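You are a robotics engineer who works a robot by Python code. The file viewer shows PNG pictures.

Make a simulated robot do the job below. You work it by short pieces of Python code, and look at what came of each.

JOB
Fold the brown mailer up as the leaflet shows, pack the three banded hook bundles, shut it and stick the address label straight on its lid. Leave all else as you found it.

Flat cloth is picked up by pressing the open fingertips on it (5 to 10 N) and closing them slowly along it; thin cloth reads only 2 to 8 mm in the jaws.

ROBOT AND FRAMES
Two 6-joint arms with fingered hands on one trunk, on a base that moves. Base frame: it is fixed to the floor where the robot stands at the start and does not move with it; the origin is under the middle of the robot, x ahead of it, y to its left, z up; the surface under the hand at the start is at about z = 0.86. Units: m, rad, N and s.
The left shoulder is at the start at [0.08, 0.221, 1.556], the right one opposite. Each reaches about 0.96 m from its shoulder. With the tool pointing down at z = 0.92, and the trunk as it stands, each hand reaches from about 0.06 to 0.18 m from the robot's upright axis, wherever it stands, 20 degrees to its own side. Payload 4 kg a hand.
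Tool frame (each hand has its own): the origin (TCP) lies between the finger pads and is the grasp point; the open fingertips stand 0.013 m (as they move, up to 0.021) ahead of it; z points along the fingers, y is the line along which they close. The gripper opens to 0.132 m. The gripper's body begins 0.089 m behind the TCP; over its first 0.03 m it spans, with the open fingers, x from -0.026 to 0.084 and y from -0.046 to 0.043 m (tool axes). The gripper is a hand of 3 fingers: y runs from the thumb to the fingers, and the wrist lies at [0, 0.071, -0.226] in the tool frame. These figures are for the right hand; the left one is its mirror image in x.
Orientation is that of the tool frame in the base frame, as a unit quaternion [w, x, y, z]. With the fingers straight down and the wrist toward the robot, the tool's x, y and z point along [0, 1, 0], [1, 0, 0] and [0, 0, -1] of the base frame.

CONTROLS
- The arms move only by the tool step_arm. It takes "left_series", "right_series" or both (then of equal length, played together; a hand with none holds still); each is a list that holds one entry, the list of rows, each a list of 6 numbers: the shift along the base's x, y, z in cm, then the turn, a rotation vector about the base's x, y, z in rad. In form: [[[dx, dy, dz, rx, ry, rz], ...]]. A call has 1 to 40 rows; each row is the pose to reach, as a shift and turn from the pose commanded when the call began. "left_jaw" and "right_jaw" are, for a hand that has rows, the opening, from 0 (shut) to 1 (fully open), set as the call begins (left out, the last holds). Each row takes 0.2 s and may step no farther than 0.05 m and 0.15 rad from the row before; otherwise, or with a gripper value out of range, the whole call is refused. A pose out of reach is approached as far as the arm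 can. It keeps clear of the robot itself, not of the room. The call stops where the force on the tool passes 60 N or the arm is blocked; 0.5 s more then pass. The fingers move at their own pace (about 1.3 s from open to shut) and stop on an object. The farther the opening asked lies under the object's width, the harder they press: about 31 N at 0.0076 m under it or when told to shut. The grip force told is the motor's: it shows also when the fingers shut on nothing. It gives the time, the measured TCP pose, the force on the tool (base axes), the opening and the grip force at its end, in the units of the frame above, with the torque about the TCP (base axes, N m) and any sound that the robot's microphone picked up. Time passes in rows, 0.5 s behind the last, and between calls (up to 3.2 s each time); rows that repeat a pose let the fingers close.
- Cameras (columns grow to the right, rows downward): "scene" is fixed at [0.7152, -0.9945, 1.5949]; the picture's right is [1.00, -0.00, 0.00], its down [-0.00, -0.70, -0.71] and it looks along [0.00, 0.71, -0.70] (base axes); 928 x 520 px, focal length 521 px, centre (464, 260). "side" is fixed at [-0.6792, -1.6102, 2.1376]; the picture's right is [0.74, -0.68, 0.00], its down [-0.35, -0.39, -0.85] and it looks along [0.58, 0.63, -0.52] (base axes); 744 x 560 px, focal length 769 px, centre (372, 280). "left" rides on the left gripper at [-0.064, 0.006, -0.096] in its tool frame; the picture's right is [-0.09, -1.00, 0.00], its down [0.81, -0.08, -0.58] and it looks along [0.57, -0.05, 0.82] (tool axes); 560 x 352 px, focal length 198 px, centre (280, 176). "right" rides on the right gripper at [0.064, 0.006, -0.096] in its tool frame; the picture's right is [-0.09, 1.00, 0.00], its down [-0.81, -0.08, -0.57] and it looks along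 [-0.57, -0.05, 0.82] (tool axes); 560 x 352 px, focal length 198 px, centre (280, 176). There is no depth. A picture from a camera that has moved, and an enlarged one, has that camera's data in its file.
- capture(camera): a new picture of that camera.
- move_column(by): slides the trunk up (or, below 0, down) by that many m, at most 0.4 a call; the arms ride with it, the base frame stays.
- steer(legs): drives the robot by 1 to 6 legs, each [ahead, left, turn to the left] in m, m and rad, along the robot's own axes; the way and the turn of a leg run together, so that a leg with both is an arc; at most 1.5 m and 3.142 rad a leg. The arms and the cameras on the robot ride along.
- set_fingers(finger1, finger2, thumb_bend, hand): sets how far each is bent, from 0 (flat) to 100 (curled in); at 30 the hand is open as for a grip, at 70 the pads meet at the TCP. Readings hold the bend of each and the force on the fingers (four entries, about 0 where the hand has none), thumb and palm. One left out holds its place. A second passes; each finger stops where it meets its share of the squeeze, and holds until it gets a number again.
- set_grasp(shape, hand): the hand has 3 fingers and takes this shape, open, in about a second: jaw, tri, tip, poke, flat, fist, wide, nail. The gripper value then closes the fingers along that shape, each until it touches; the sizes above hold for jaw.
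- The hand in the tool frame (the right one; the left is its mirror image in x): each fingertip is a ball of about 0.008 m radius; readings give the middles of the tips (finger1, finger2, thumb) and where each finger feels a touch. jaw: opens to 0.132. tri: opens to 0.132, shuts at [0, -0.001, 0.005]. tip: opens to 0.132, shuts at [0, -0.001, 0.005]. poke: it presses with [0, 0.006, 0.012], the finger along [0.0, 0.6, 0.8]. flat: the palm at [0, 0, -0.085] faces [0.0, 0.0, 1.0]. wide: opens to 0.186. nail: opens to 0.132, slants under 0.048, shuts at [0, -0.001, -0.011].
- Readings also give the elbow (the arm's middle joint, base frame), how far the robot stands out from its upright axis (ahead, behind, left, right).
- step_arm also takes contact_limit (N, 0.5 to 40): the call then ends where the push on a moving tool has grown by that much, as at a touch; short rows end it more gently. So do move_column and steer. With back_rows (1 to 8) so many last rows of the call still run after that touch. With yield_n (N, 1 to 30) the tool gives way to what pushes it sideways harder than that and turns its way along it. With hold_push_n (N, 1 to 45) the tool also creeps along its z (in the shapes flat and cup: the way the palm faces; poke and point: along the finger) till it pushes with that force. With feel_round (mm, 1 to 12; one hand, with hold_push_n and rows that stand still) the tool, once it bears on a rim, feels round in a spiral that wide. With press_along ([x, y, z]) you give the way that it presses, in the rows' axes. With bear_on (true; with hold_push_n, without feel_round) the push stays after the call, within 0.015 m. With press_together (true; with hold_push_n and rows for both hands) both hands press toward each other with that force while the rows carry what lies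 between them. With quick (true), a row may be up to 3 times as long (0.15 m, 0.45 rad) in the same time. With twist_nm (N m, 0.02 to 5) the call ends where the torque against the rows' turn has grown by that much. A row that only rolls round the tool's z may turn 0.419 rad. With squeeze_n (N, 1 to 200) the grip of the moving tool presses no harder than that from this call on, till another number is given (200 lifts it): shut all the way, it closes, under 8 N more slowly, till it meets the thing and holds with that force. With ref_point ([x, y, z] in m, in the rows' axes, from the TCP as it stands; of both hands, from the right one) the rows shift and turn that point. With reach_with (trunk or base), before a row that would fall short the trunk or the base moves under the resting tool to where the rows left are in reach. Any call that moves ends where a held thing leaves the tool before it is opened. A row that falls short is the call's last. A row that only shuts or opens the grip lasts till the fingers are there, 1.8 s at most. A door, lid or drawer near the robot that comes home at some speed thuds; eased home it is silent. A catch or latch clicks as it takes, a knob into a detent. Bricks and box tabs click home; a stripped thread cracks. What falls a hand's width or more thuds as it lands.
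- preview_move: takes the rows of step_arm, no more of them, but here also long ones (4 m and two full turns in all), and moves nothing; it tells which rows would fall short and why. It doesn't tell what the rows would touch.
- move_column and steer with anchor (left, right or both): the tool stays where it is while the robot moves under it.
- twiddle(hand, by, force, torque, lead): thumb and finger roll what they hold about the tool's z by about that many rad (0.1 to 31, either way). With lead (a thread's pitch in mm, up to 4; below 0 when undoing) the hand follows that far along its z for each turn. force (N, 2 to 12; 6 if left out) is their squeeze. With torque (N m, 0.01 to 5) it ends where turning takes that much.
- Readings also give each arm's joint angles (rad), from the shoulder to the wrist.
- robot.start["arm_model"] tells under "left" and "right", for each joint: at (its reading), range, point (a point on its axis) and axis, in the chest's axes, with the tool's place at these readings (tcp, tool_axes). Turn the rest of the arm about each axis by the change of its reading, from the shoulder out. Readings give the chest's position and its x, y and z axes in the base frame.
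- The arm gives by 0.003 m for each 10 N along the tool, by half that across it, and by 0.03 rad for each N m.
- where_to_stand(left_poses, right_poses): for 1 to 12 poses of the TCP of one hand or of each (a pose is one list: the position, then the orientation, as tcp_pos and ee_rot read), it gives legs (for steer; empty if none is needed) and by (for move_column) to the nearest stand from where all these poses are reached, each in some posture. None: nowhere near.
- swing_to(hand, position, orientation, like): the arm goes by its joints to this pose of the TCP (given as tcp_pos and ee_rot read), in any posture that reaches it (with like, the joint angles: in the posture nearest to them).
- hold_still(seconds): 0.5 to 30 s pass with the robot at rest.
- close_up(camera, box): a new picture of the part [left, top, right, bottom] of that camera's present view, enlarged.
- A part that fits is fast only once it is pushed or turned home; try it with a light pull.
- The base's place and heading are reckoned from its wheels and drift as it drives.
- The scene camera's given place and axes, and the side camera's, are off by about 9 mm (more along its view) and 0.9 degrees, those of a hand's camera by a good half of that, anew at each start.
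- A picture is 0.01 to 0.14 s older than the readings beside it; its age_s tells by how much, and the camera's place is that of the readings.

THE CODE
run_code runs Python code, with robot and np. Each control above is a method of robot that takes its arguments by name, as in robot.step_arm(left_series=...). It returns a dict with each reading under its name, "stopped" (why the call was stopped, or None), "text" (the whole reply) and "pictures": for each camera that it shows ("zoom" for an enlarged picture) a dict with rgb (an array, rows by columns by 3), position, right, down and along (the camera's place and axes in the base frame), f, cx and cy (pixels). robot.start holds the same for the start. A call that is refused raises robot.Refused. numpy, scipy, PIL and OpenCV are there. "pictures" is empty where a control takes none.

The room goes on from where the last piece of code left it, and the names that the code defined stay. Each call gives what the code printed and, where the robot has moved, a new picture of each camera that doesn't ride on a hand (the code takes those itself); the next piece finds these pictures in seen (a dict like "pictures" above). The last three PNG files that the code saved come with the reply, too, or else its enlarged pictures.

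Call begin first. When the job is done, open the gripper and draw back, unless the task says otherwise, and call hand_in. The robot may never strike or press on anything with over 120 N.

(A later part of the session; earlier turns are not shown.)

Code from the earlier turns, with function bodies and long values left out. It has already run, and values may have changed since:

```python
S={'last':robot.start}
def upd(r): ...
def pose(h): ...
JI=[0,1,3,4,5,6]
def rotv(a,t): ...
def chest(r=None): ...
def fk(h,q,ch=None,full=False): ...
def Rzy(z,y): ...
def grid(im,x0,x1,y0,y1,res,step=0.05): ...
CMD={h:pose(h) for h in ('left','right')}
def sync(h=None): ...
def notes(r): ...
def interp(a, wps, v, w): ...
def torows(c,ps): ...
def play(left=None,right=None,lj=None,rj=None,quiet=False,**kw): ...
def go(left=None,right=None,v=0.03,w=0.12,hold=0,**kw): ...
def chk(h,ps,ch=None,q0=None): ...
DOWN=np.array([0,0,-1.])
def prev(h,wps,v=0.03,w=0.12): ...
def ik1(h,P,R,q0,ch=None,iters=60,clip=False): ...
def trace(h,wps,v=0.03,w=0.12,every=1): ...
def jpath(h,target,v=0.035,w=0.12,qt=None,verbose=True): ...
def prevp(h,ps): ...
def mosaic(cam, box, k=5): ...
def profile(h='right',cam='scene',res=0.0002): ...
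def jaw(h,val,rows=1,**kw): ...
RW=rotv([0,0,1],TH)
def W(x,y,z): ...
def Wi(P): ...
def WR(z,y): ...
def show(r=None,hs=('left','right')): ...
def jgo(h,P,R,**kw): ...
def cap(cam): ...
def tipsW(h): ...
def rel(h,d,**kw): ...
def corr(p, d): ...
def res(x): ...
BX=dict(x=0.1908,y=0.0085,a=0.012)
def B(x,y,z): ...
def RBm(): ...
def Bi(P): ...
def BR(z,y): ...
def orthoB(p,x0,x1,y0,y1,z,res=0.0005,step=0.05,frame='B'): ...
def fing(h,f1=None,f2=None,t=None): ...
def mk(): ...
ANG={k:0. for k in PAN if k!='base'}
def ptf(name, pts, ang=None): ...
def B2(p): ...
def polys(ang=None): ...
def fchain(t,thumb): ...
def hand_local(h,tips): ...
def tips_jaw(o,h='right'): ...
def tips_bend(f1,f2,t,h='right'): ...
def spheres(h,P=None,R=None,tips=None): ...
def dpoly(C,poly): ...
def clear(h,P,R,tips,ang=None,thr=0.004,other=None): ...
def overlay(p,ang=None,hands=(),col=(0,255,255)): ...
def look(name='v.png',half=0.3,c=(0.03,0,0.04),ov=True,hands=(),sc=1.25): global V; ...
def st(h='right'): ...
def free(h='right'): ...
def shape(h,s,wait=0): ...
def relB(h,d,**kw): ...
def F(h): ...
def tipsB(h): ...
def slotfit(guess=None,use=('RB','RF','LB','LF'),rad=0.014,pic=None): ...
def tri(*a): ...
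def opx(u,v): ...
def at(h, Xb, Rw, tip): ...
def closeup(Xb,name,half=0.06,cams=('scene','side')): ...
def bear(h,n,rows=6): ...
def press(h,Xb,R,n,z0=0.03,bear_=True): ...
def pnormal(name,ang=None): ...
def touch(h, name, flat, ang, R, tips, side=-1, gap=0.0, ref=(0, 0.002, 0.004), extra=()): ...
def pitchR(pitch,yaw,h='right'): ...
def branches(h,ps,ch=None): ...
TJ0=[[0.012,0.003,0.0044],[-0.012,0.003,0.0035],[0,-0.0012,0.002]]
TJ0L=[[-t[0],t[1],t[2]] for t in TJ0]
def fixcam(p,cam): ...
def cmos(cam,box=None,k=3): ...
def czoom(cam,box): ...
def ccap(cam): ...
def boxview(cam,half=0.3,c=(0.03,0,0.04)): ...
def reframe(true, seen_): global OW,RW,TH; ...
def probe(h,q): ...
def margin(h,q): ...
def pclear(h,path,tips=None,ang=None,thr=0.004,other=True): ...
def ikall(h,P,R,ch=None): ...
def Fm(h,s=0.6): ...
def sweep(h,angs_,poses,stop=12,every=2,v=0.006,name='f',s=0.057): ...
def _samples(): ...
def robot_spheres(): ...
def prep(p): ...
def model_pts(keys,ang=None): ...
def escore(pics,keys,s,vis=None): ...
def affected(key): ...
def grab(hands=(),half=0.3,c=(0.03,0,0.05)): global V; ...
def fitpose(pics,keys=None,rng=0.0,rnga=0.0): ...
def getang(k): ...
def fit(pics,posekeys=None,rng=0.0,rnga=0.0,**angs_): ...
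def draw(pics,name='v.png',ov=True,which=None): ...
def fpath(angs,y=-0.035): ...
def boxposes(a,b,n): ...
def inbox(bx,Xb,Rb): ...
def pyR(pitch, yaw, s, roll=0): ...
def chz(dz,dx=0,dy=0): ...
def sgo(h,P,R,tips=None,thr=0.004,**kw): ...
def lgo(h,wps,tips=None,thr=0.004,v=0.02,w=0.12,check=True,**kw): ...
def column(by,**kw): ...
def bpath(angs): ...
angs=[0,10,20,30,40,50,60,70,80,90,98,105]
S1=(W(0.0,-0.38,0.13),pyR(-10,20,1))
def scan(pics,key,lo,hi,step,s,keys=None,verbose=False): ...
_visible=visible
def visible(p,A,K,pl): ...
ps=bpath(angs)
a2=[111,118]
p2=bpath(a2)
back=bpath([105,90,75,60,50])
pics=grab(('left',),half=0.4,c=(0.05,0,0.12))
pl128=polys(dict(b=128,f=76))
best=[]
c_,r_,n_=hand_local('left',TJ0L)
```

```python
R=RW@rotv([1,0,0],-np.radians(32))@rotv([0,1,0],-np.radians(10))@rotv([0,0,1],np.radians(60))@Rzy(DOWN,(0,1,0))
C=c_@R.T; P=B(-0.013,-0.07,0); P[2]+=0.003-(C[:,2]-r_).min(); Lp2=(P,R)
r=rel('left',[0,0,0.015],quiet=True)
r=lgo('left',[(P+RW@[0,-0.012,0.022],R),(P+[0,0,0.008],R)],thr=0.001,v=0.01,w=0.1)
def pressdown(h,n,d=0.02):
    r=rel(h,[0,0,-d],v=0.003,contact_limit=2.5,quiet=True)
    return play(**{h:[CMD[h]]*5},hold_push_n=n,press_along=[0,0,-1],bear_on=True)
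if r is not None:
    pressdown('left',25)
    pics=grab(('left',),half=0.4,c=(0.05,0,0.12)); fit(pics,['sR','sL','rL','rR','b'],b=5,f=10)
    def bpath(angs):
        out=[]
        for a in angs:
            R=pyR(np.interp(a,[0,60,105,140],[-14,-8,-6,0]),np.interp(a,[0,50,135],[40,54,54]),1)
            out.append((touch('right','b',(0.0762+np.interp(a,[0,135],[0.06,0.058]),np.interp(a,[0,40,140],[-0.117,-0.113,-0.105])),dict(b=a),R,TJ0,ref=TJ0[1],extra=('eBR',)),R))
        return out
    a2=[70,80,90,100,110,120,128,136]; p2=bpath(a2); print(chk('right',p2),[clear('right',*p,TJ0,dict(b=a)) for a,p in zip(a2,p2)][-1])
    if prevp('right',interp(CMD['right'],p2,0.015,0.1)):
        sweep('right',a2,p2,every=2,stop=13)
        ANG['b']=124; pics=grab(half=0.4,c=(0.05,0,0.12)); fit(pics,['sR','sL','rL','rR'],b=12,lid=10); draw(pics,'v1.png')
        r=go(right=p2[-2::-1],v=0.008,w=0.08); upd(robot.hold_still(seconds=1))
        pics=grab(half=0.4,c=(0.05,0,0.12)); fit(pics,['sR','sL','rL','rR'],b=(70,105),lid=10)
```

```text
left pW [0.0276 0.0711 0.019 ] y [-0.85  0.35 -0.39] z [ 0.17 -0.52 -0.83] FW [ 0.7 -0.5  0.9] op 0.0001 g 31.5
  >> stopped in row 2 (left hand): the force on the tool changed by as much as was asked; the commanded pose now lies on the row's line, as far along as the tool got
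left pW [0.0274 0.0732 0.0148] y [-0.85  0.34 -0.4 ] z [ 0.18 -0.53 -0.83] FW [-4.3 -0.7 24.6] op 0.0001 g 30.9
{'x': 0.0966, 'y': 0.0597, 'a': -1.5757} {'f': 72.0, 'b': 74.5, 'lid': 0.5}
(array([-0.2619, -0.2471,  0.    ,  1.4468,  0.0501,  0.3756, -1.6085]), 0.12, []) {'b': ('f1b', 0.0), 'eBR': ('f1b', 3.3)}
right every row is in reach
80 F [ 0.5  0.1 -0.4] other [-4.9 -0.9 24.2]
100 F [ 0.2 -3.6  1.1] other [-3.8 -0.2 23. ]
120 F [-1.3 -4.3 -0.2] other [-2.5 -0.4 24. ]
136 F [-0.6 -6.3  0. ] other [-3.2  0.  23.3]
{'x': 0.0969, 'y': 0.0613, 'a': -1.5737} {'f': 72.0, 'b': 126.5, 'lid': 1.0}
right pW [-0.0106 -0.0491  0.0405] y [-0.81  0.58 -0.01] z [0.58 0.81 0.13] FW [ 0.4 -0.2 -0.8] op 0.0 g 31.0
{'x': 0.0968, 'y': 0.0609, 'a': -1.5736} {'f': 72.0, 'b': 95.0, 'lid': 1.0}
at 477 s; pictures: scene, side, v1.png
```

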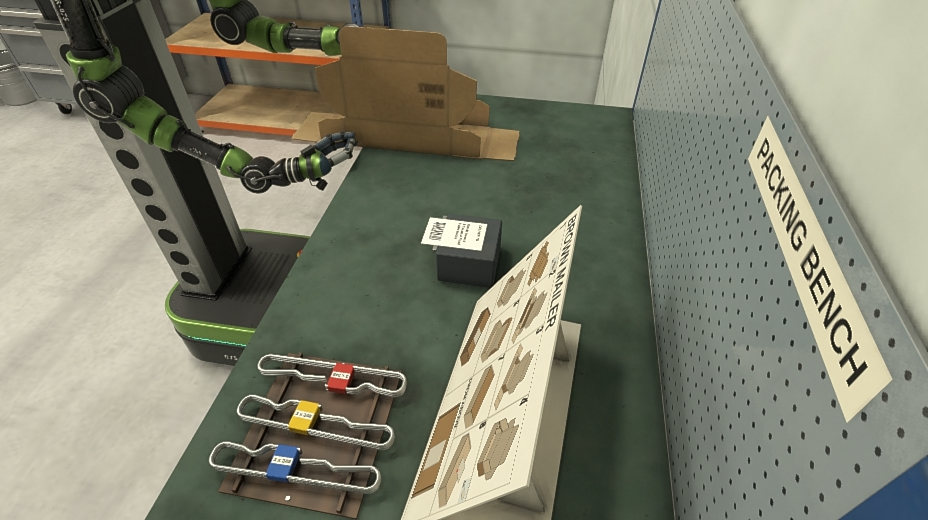

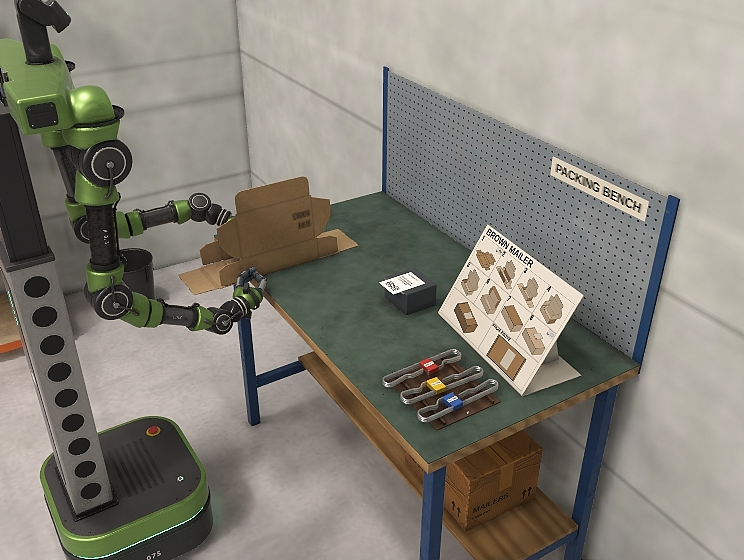

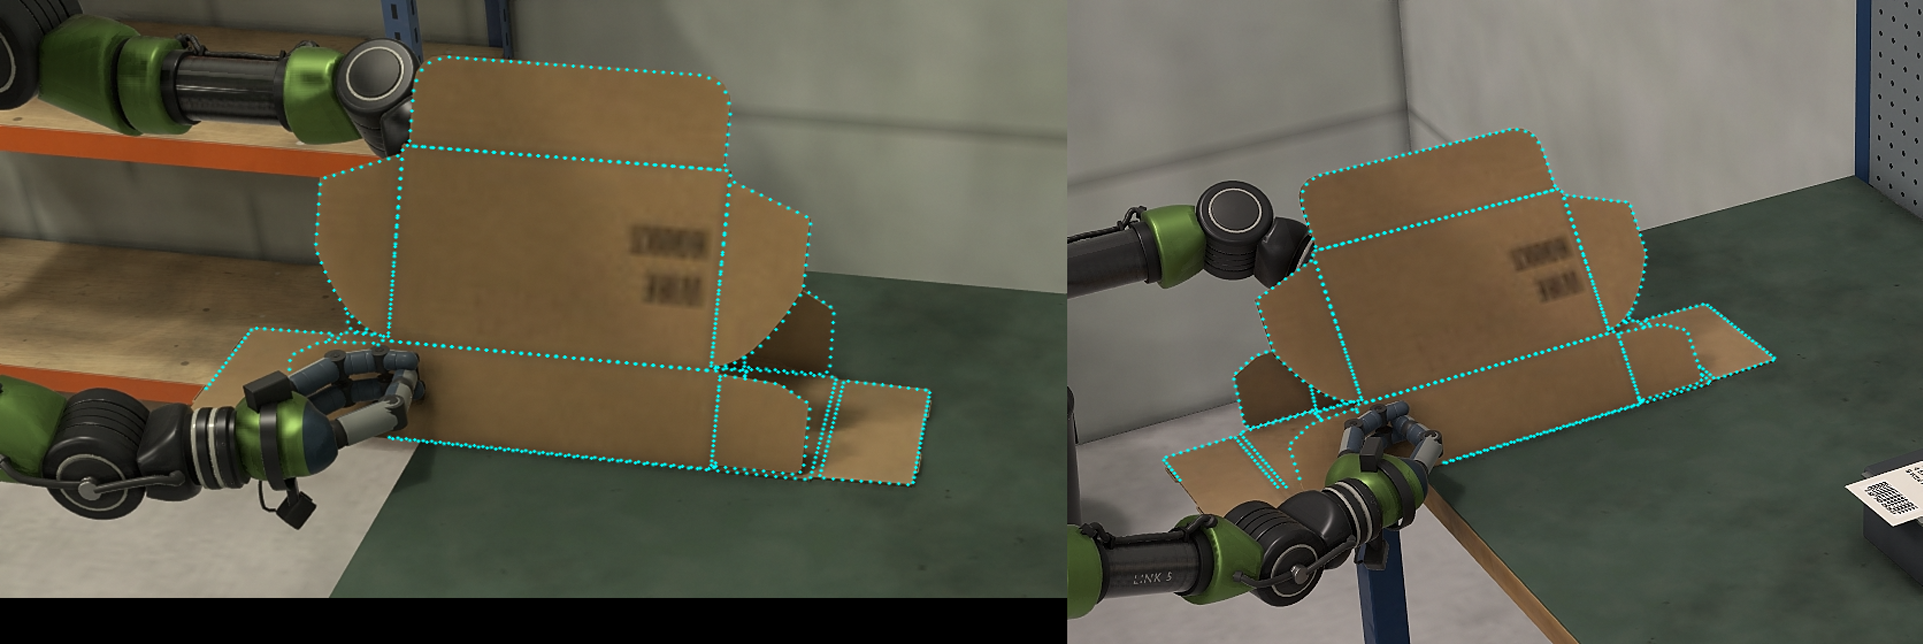

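```python
r=lgo('right',[(CMD['right'][0]+RW@[-0.02,-0.08,0.02],pyR(-8,40,1)),S1],v=0.02)
Pt,Rt=W(-0.02,-0.38,0.18),WR((0.6,0,-0.8),(0,-1,0)); qt=[q for q in ikall('right',Pt,Rt) if abs(q[4])<1.6][0]
path=jpath('right',(Pt,Rt),qt=qt); c=pclear('right',path,thr=0.02); print(c)
if not c and prevp('right',path): play(right=path)
r=rel('left',[0,-0.012,0.02],quiet=True); r=lgo('left',[(CMD['left'][0]+RW@[0,0.01,0.1],None)],thr=-0.002)
r=sgo('left',W(0.05,0.17,0.17),WR((0.45,0,-0.9),(0,1,0)))
column(0.1)
pics=grab(('left',),half=0.4,c=(0.05,0,0.12)); fit(pics,['sR','sL','rL','rR','base'],b=5,f=(65,95)); draw(pics,which=[1,2])
print(S['last']['right_joint angles'])
```

```text
right pW [ 0.0005 -0.3779  0.1304] y [-0.35  0.94 -0.  ] z [0.92 0.34 0.18] FW [-0.7 -0.2  0.5] op 0.0 g 31.1
right qt [ 0.71  0.08  2.06  1.02 -1.98  1.14]
  path box [ 0.3471 -0.4048  1.0042] [ 0.399  -0.1815  1.0668] 33
[]
right right hand would fall short: row 31 (row 31: joint 6 at its end (1 is at the shoulder); short by 0.015 m and 3.543 rad; another posture of the arm reaches the last pose; with reach_with the robot looks for a place from which the rows are in reach)
left pW [0.0273 0.0699 0.1233] y [-0.85  0.35 -0.39] z [ 0.17 -0.53 -0.83] FW [-0.2  0.8  0.1] op 0.0001 g 31.2
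left pW [0.0506 0.1695 0.1591] y [-0.  1.  0.] z [ 0.44  0.   -0.9 ] FW [ 0.5 -0.5  1. ] op 0.0001 g 30.7
chest z 1.5356
{'x': 0.0962, 'y': 0.0596, 'a': -1.575} {'f': 76.0, 'b': 95.0, 'lid': 1.0}
[0.744, -0.234, 0.0, 1.578, -0.838, 0.532, -0.637]
at 494 s; pictures: scene, side, v.png
```

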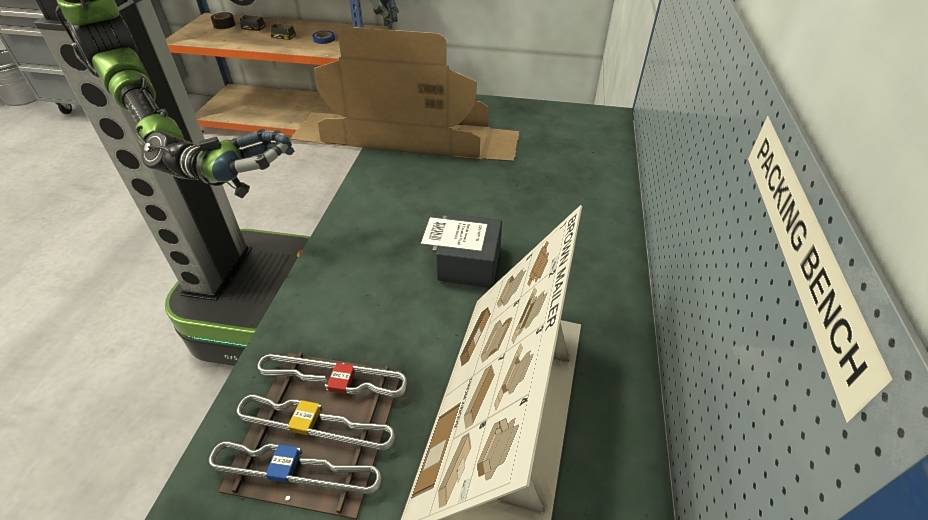

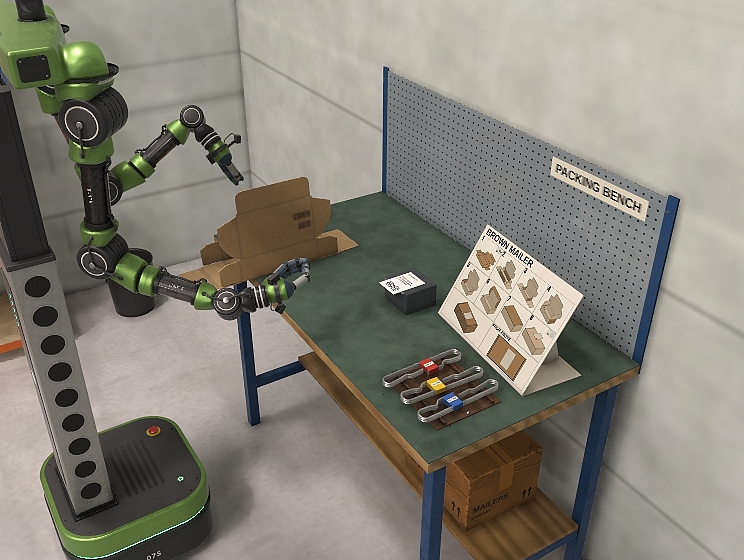

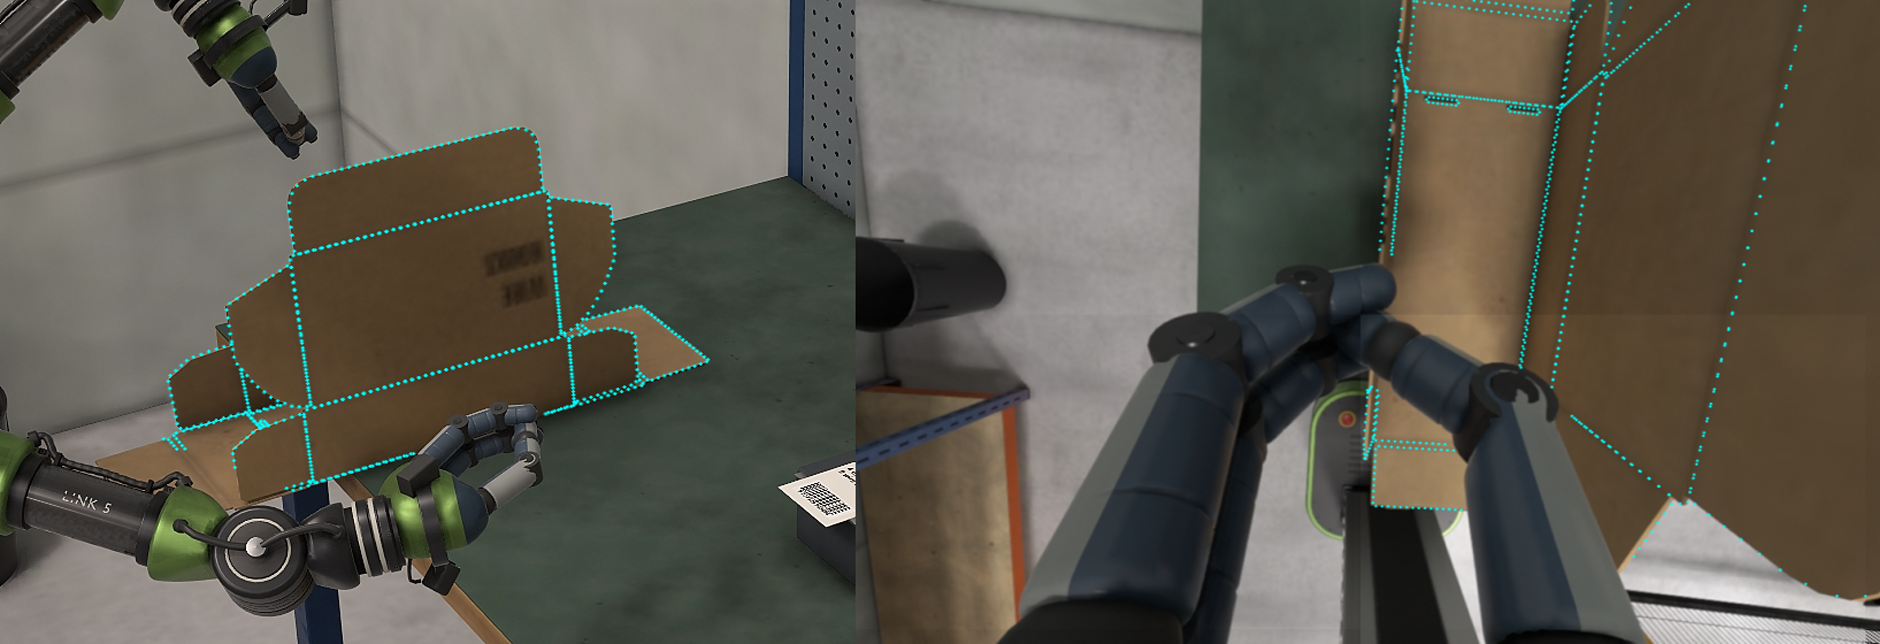

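```python
def qgo(h,qt,parts=2):
    q0=np.array(S['last'][h+'_joint angles'])
    for k in range(1,parts+1):
        q=q0+(qt-q0)*k/parts; path=jpath(h,fk(h,q),qt=q,verbose=False); c=pclear(h,path,thr=0.02)
        if c: print(c[:3]); return None
        if not prevp(h,path): return None
        r=play(**{h:path})
    return r
qgo('right',np.array([0.65,0.0,0,1.95,1.0,-1.8,1.14])); print(S['last']['right_joint angles'])
BXA=dict(x=0.047,y=0.02,a=0.0)
Rp=Rzy((0.42,0,-1),(1,0,0)); Xp=ptf('f',[(-0.0762-0.056,0.03)])[0]; Xt=Xp-Rp@np.array([0,0,0.004])
bxs=boxposes(BX,dict(BXA,a=0.1),21); ps=[inbox(b,Xt,Rp) for b in bxs]; branches('left',ps)
jaw('left',0.4)
up=(ps[0][0]+RBm()@[-0.02,0,0.06],ps[0][1])
if sgo('left',W(0.05,0.2,0.2),WR((0.45,-0.2,-0.9),(1,0,0))) and sgo('left',*up) and lgo('left',ps[0],v=0.01):
    pics=grab(('left',),half=0.4,c=(0.05,0,0.12)); draw(pics,which=[1,2])
```

```text
right every row is in reach
right pW [-0.013  -0.5843  0.2483] y [-0.29 -0.11  0.95] z [ 0.65 -0.75  0.11] FW [-1.   0.3  0. ] op 0.0 g 30.9
right every row is in reach
right pW [-0.0136 -0.3474  0.2148] y [-0.08 -0.99 -0.09] z [ 0.56  0.03 -0.83] FW [ 0.4  0.3 -0.2] op 0.0 g 30.9
[0.663, -0.016, 0.0, 1.979, 1.005, -1.813, 1.136]
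  start [-0.12  0.57  0.85 -0.3  -1.46 -1.42] end [-0.5   0.1   1.54  0.18 -1.89  0.63] margin 0.07 bad []
  start [-0.12  0.57  0.85  2.84  1.46  1.72] end [-0.5   0.1   1.54  3.32  1.89  3.77] margin -0.77 bad []
no IK
at 507 s; pictures: scene, side
```

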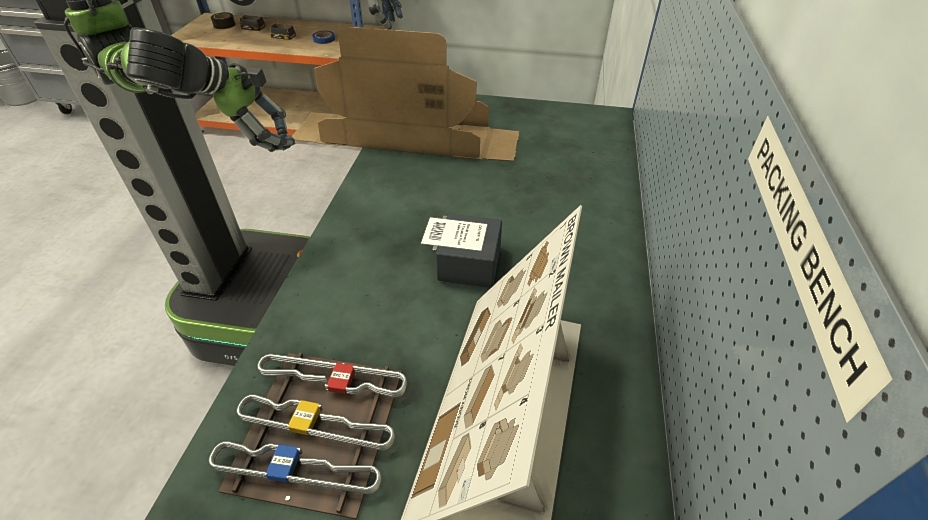

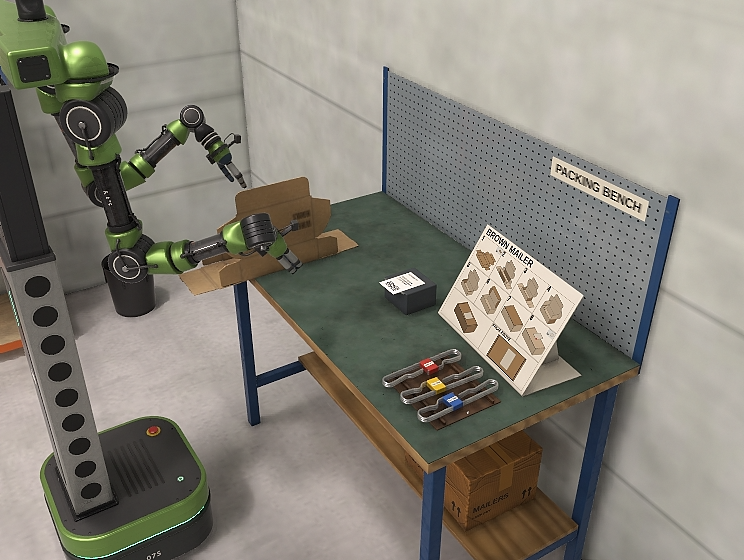

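```python
if sgo('left',*up) and lgo('left',ps[0],v=0.01):
    r=jaw('left',0.0,rows=3,squeeze_n=18); st('left')
    if 0.001<r['left_opening']<0.008 and prevp('left',ps[1:]):
        for i in range(1,21,5):
            r=go(left=ps[i:i+5],v=0.008,w=0.045,quiet=True); print(i,F('left').round(1),r['left_ft_torque'],r['left_opening'],r['stopped'])
            if r['stopped'] or np.linalg.norm(F('left'))>6: break
        BX.update(bxs[min(i+4,20)]); BX['a']-=0.08
PK=['sR','sL','rL','rR','base','b','lid']
pics=grab(half=0.36,c=(0.0,0,0.1)); fit(pics,PK,0.012,0.08,f=10,b=6); draw(pics)
```

```text
left pW [0.1272 0.1709 0.1192] y [-0.01 -0.92  0.38] z [-0.   -0.38 -0.92] FW [-0.5 -0.3 -0.2] op 0.0526 g 0.1
left pW [0.1269 0.15   0.0604] y [-0.01 -0.92  0.38] z [-0.   -0.38 -0.92] FW [-0.2 -0.8  0. ] op 0.0526 g 0.1
[[-0.0118, 0.0097, 0.0047], [0.0118, 0.0098, 0.0058], [0.0002, -0.0046, 0.0028]] [69.0, 69.0, 70.0] [8.1, 8.1, 0.0, 0.0, 16.4, 0.1] 17.9 [[-0.0119, 0.0042, 0.0044], [0.0111, 0.0046, 0.0045], [0.0005, 0.0013, 0.0052]]
{'x': 0.0961, 'y': 0.058, 'a': -1.5764} {'f': 69.0, 'b': 95.0, 'lid': 1.0}
at 521 s; pictures: scene, side, v.png
```

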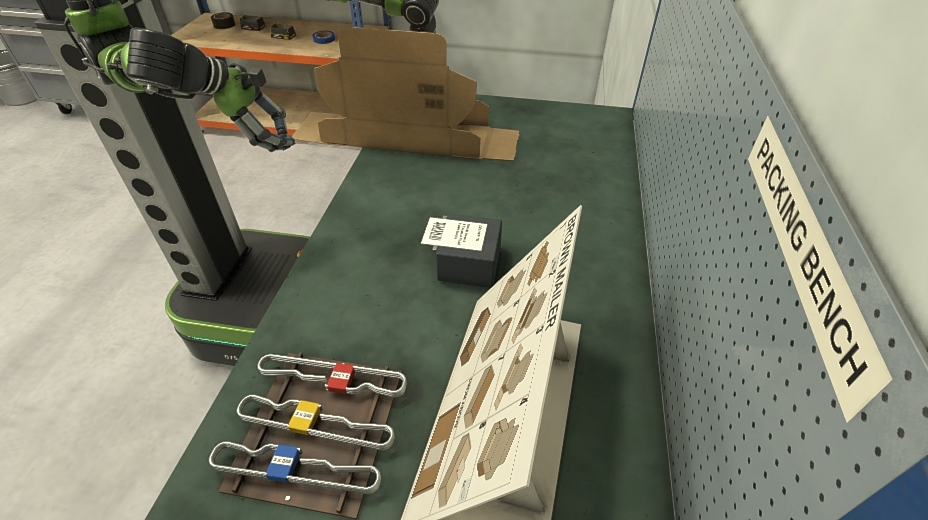

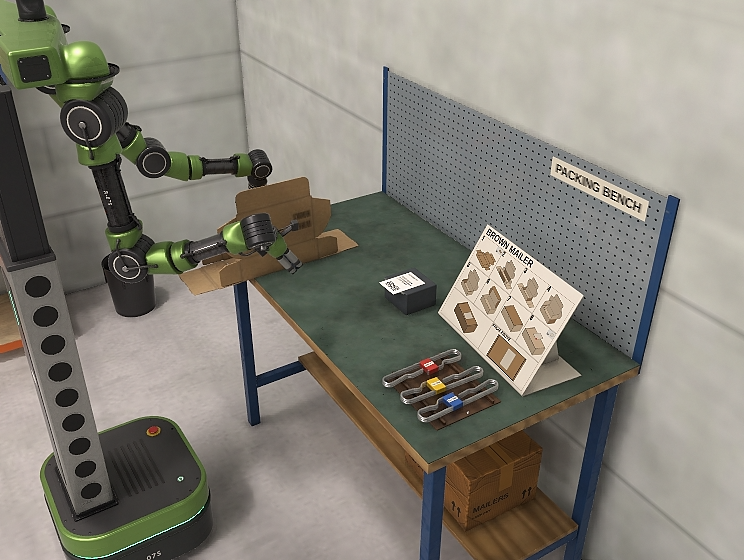

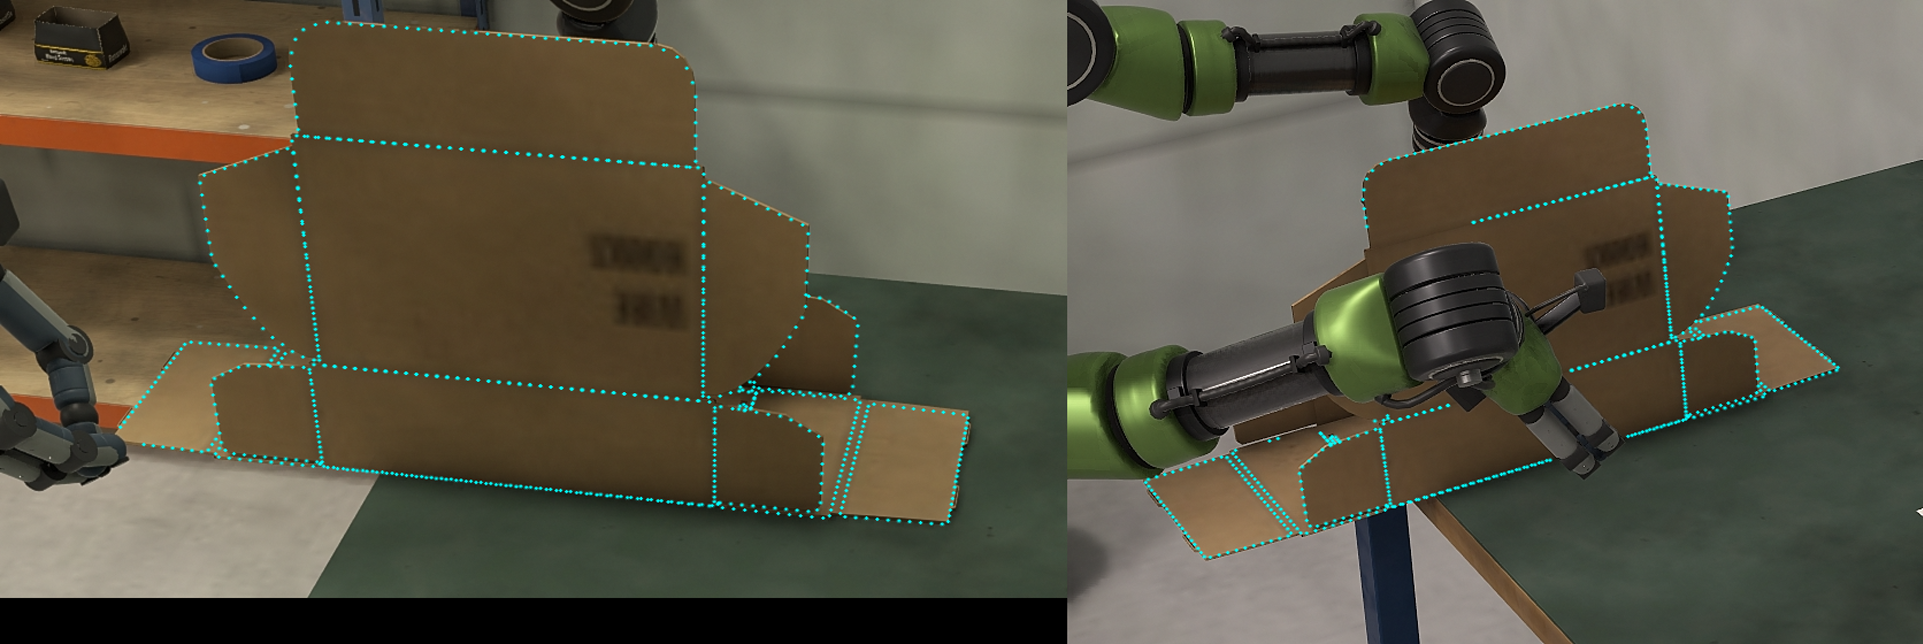

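```python
if prevp('left',ps[1:]):
    for i in range(1,21,4):
        r=go(left=ps[i:i+4],v=0.008,w=0.045,quiet=True); print(i,F('left').round(1),r['left_ft_torque'],r['left_opening'],r['stopped'])
        if r['stopped'] or np.linalg.norm(F('left'))>5: break
    BX.update(bxs[min(i+3,20)]); BX['a']-=0.08
pics=grab(half=0.36,c=(0.0,0,0.1)); fit(pics,PK,0.012,0.08,f=10,b=6); draw(pics)
```

```text
left every row is in reach
1 [ 0.  -0.1 -0.4] [0.04, 0.03, -0.03] 0.0003 None
5 [ 1.2  0.8 -1.2] [0.03, 0.03, -0.01] 0.0003 None
9 [-0.5 -0.4  0.4] [0.02, 0.03, -0.02] 0.0003 None
13 [ 0.3  0.5 -0.1] [0.02, 0.04, -0.05] 0.0003 None
17 [-0.5 -0.5 -0.3] [0.01, 0.0, -0.04] 0.0003 None
{'x': 0.0451, 'y': 0.018, 'a': 0.0738} {'f': 78.5, 'b': 93.5, 'lid': 1.0}
at 535 s; pictures: scene, side, v.png
```

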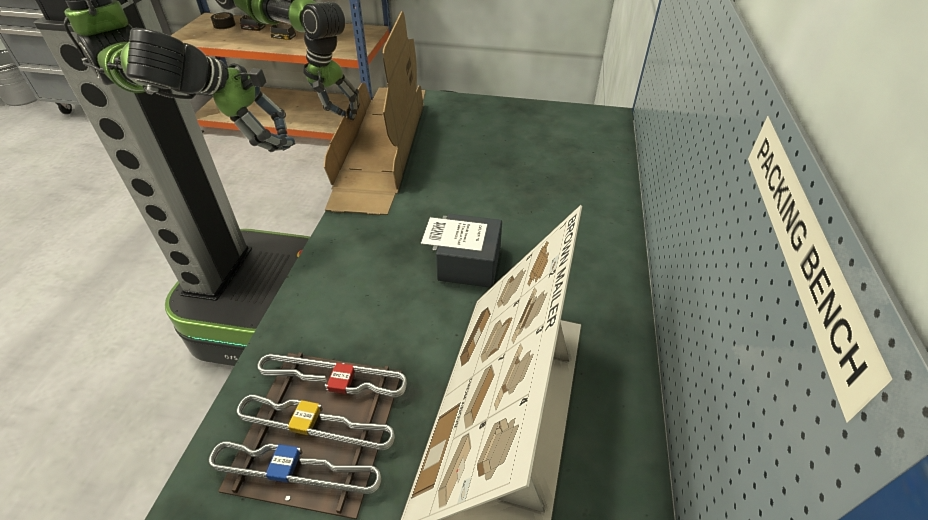

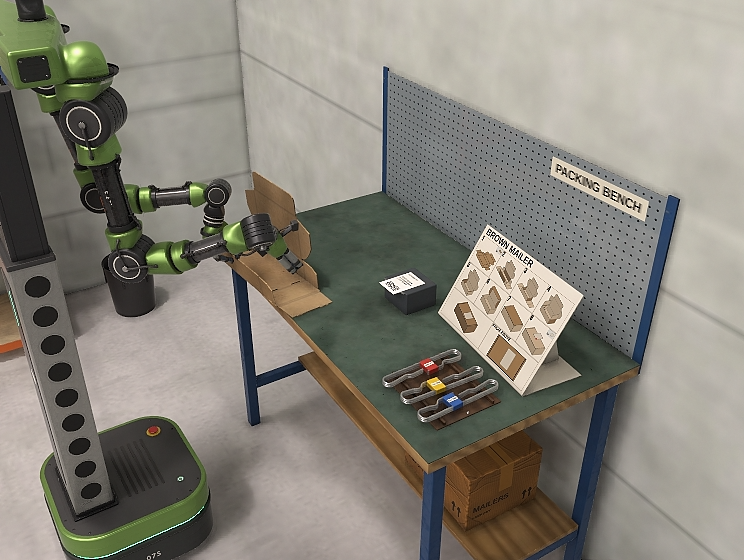

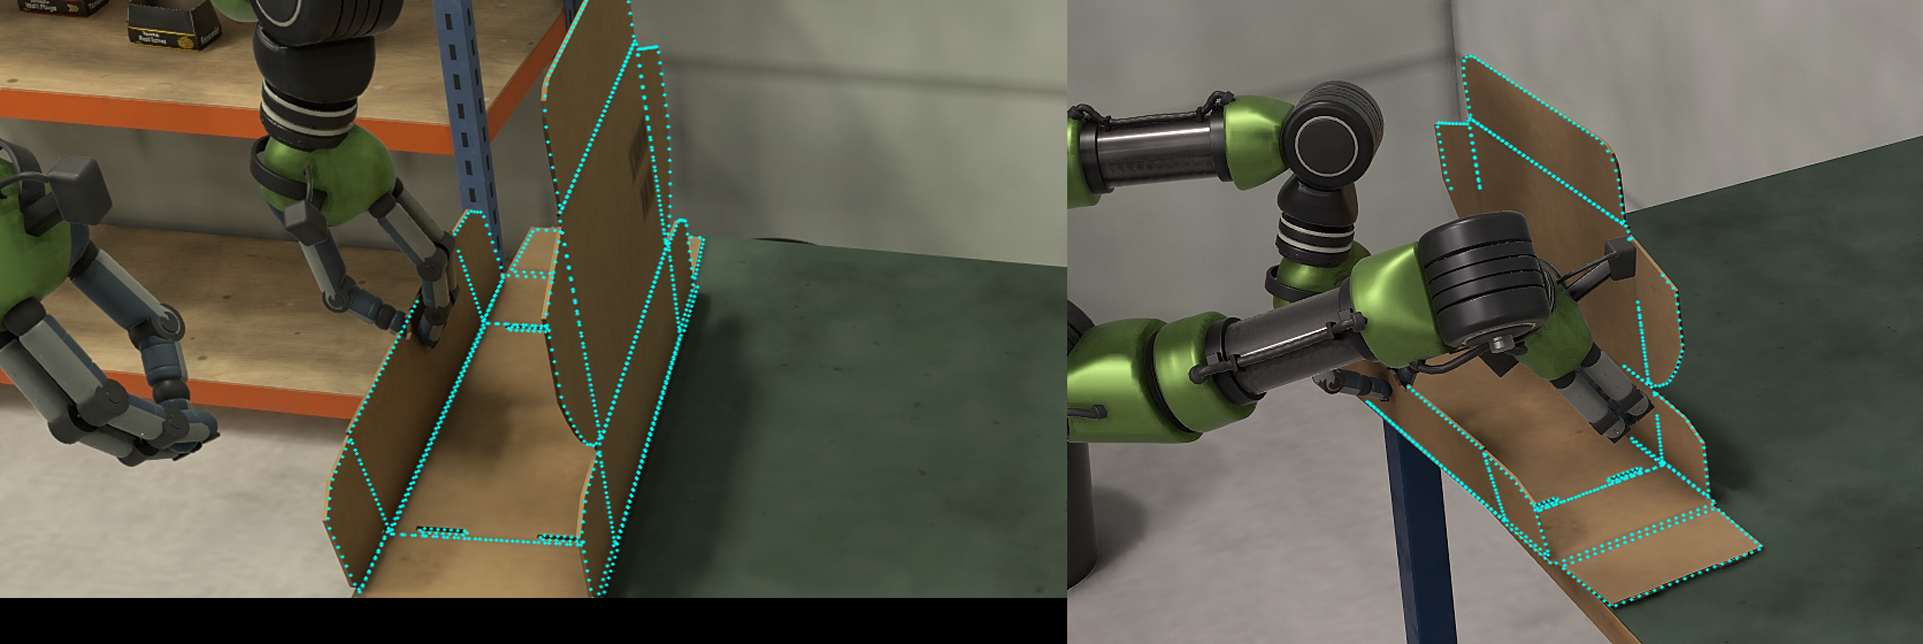

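```python
P,R=CMD['left']; r=go(left=(P+RW@[-0.004,0,0],rotv([0,0,1],-0.085)@R),v=0.004,w=0.03,quiet=True)
jaw('left',0.4,squeeze_n=200); r=rel('left',[-0.01,0,0.02],quiet=True)
lgo('left',(CMD['left'][0]+RW@[-0.01,0.02,0.05],WR((0.55,0,-0.85),(0.7,0.7,0))),thr=0.0)
sgo('left',W(0.0,0.05,0.15),WR((0.45,0,-0.9),(0,1,0)))
BX['a']=0.0; pics=grab(('left',),half=0.36,c=(0.0,0,0.1)); fit(pics,PK,0.008,0.04,f=10,b=6,lid=5); draw(pics,which=[0,2])
def holdpose(h,x,y,tilt=15,out=0,tips=None,yaw=0):
    s=1 if h=='left' else -1; tips=tips or (TJ0L if h=='left' else TJ0)
    R=RBm()@rotv([0,1,0],-np.radians(tilt))@rotv([1,0,0],-s*np.radians(out))@rotv([0,0,1],s*np.radians(yaw))@Rzy(DOWN,(0,s,0))
    c,rr,_=hand_local(h,tips); C=c@R.T; P=B(x,y,0); P[2]+=0.003-(C[:,2]-rr).min(); return P,R
for x,t in ((0.0,10),(0.0,15),(0.01,18)):
    hp=holdpose('left',x,0.0,t); print(x,t,clear('left',*hp,TJ0L,dict(f=102),thr=0.03),[q[JI].round(2) for q in ikall('left',*hp)][:1])
```

```text
left pW [-0.0691  0.0583  0.1292] y [0.54 0.76 0.35] z [ 0.54 -0.   -0.84] FW [-0.2  0.1 -0.4] op 0.052 g 0.1
left pW [-0.0002  0.0498  0.1489] y [0. 1. 0.] z [ 0.45  0.   -0.89] FW [-0.2 -0.1  0.1] op 0.052 g 0.1
{'x': 0.0387, 'y': 0.015, 'a': 0.0204} {'f': 81.0, 'b': 93.5, 'lid': 1.5}
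0.0 10 {'base': ('f2c', 0.0), 'f': ('f2a', 26.5), 'lid': ('cam', -3.6), 'table': ('f2c', 3.0)} [array([-0.34,  0.25,  1.18,  0.67, -1.1 ,  1.66])]
0.0 15 {'base': ('f2c', 0.0), 'f': ('f2a', 20.7), 'lid': ('cam', 6.1), 'table': ('f2c', 3.0)} [array([-0.35,  0.2 ,  1.24, -2.48,  1.03, -1.52])]
0.01 18 {'base': ('f2c', 0.0), 'f': ('f2a', 26.5), 'lid': ('cam', 2.2), 'table': ('f2c', 3.0)} [array([-0.36,  0.19,  1.24,  0.66, -0.99,  1.58])]
at 546 s; pictures: scene, side, v.png
```

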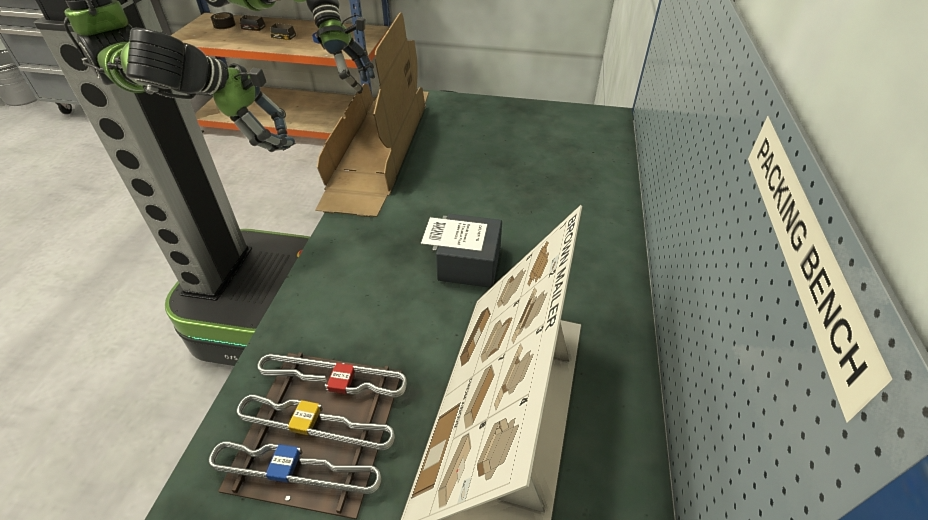

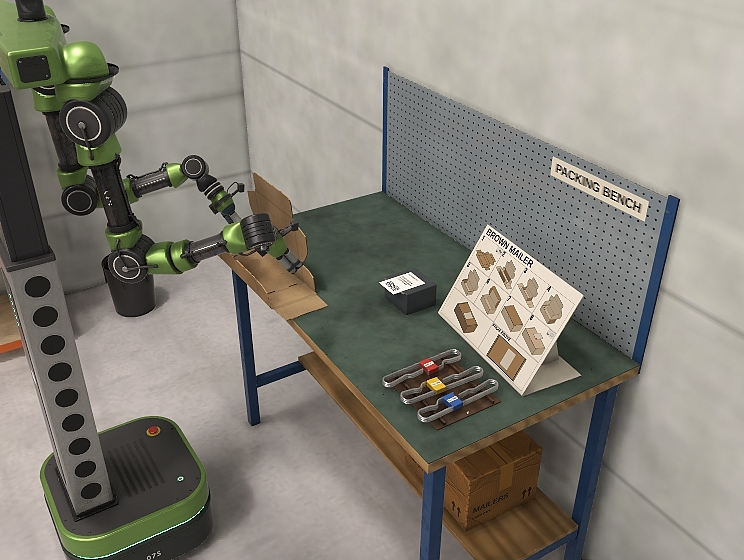

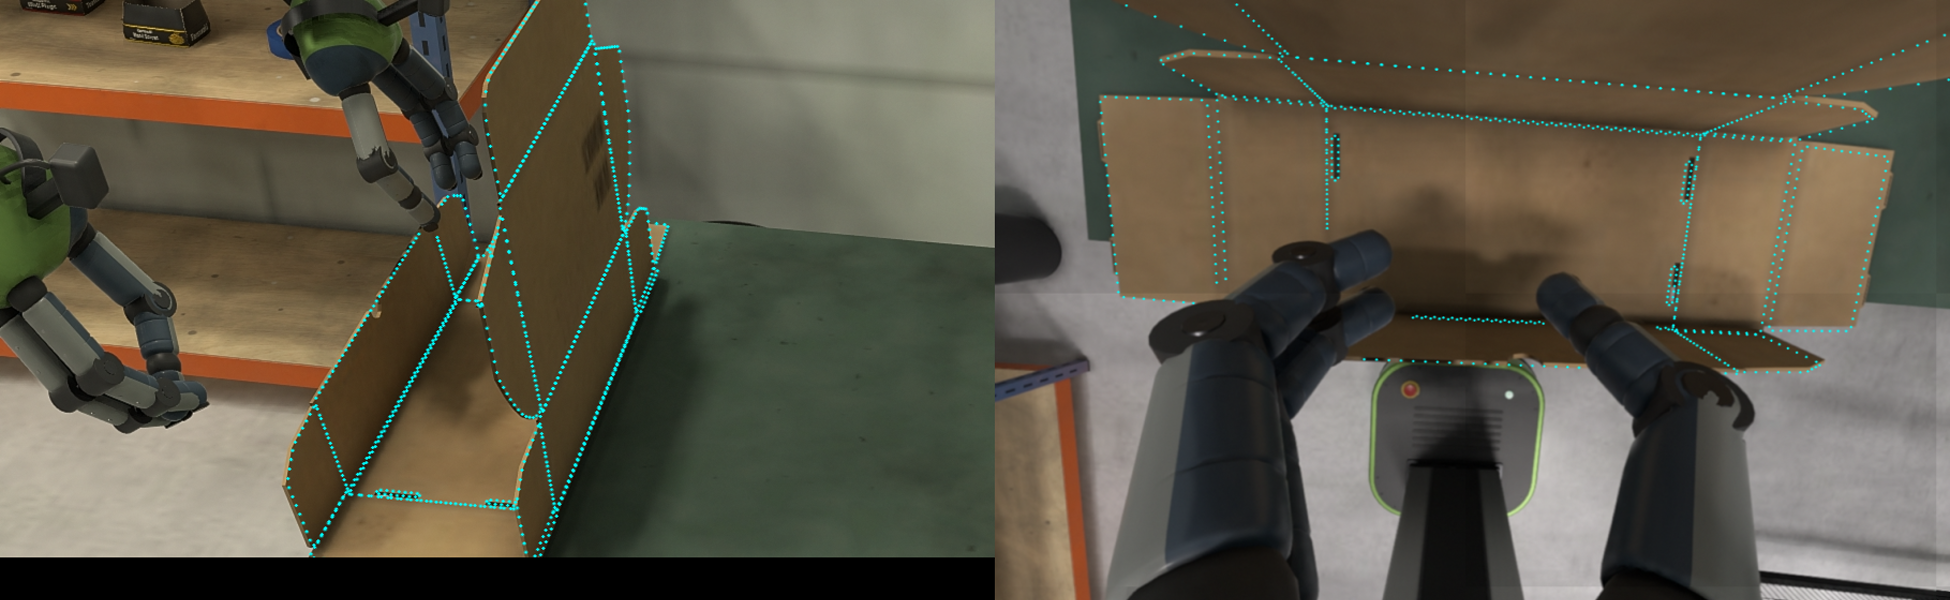

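```python
def hold(h,x,y,n=25,o=0.5,tilt=17,out=0):
    jaw(h,o); tips=S['last'][h+'_fingertips']; P,R=holdpose(h,x,y,tilt,out,tips)
    d=RBm()@np.array([-0.03,0,0.1])
    if sgo(h,P+d,R,thr=0.002,quiet=True) is None: return None
    if lgo(h,(P+[0,0,0.008],R),thr=0.001,quiet=True) is None: return None
    return pressdown(h,n)
def unhold(h):
    rel(h,[0,0,0.008],v=0.004,quiet=True); return lgo(h,(CMD[h][0]+RBm()@np.array([-0.03,0,0.1]),None),thr=-0.002,quiet=True)
hold('left',0.0,0.03)
R=pitchR(30,15)
lp=[(touch('right','lid',(0.23,-0.1),dict(b=a),R,TJ0,side=1,ref=TJ0[0]),R) for a in (105,95,88,82,78)]
print([clear('right',*p,TJ0,dict(b=78),thr=0.01,other=spheres('left')) for p in lp[-1:]])
if sgo('right',*lp[0]):
    go(right=lp[1:],v=0.005,hold=2); go(right=lp[:1],v=0.006,quiet=True); upd(robot.hold_still(seconds=1))
pics=grab(half=0.36,c=(0.0,0,0.1)); fit(pics,['sR','sL','rL','rR','base'],f=10,b=12,lid=8); fit(pics,[],b=4,lid=4); draw(pics)
```

```text
>> stopped in row 5 (left hand): the force on the tool changed by as much as was asked; the commanded pose now lies on the row's line, as far along as the tool got
left pW [0.0395 0.0417 0.0193] y [-0.02  1.    0.03] z [ 0.3   0.04 -0.95] FW [-1.7 -0.1 25.6] op 0.0657 g 0.1
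[{'lid': ('f1c', 0.1)}]
right pW [ 0.0535 -0.0854  0.1413] y [ 0.28 -0.96  0.  ] z [ 0.83  0.24 -0.5 ] FW [-0.1 -0.2  0.3] op 0.0 g 31.1
right pW [ 0.1251 -0.0842  0.1493] y [ 0.28 -0.96  0.  ] z [ 0.83  0.24 -0.5 ] FW [ 0.4 -0.7 -0.1] op 0.0 g 30.7
{'x': 0.037, 'y': 0.0141, 'a': 0.0307} {'f': 79.5, 'b': 81.0, 'lid': 1.0}
{'x': 0.037, 'y': 0.0141, 'a': 0.0307} {'f': 79.5, 'b': 81.0, 'lid': 1.0}
at 568 s; pictures: scene, side, v.png
```

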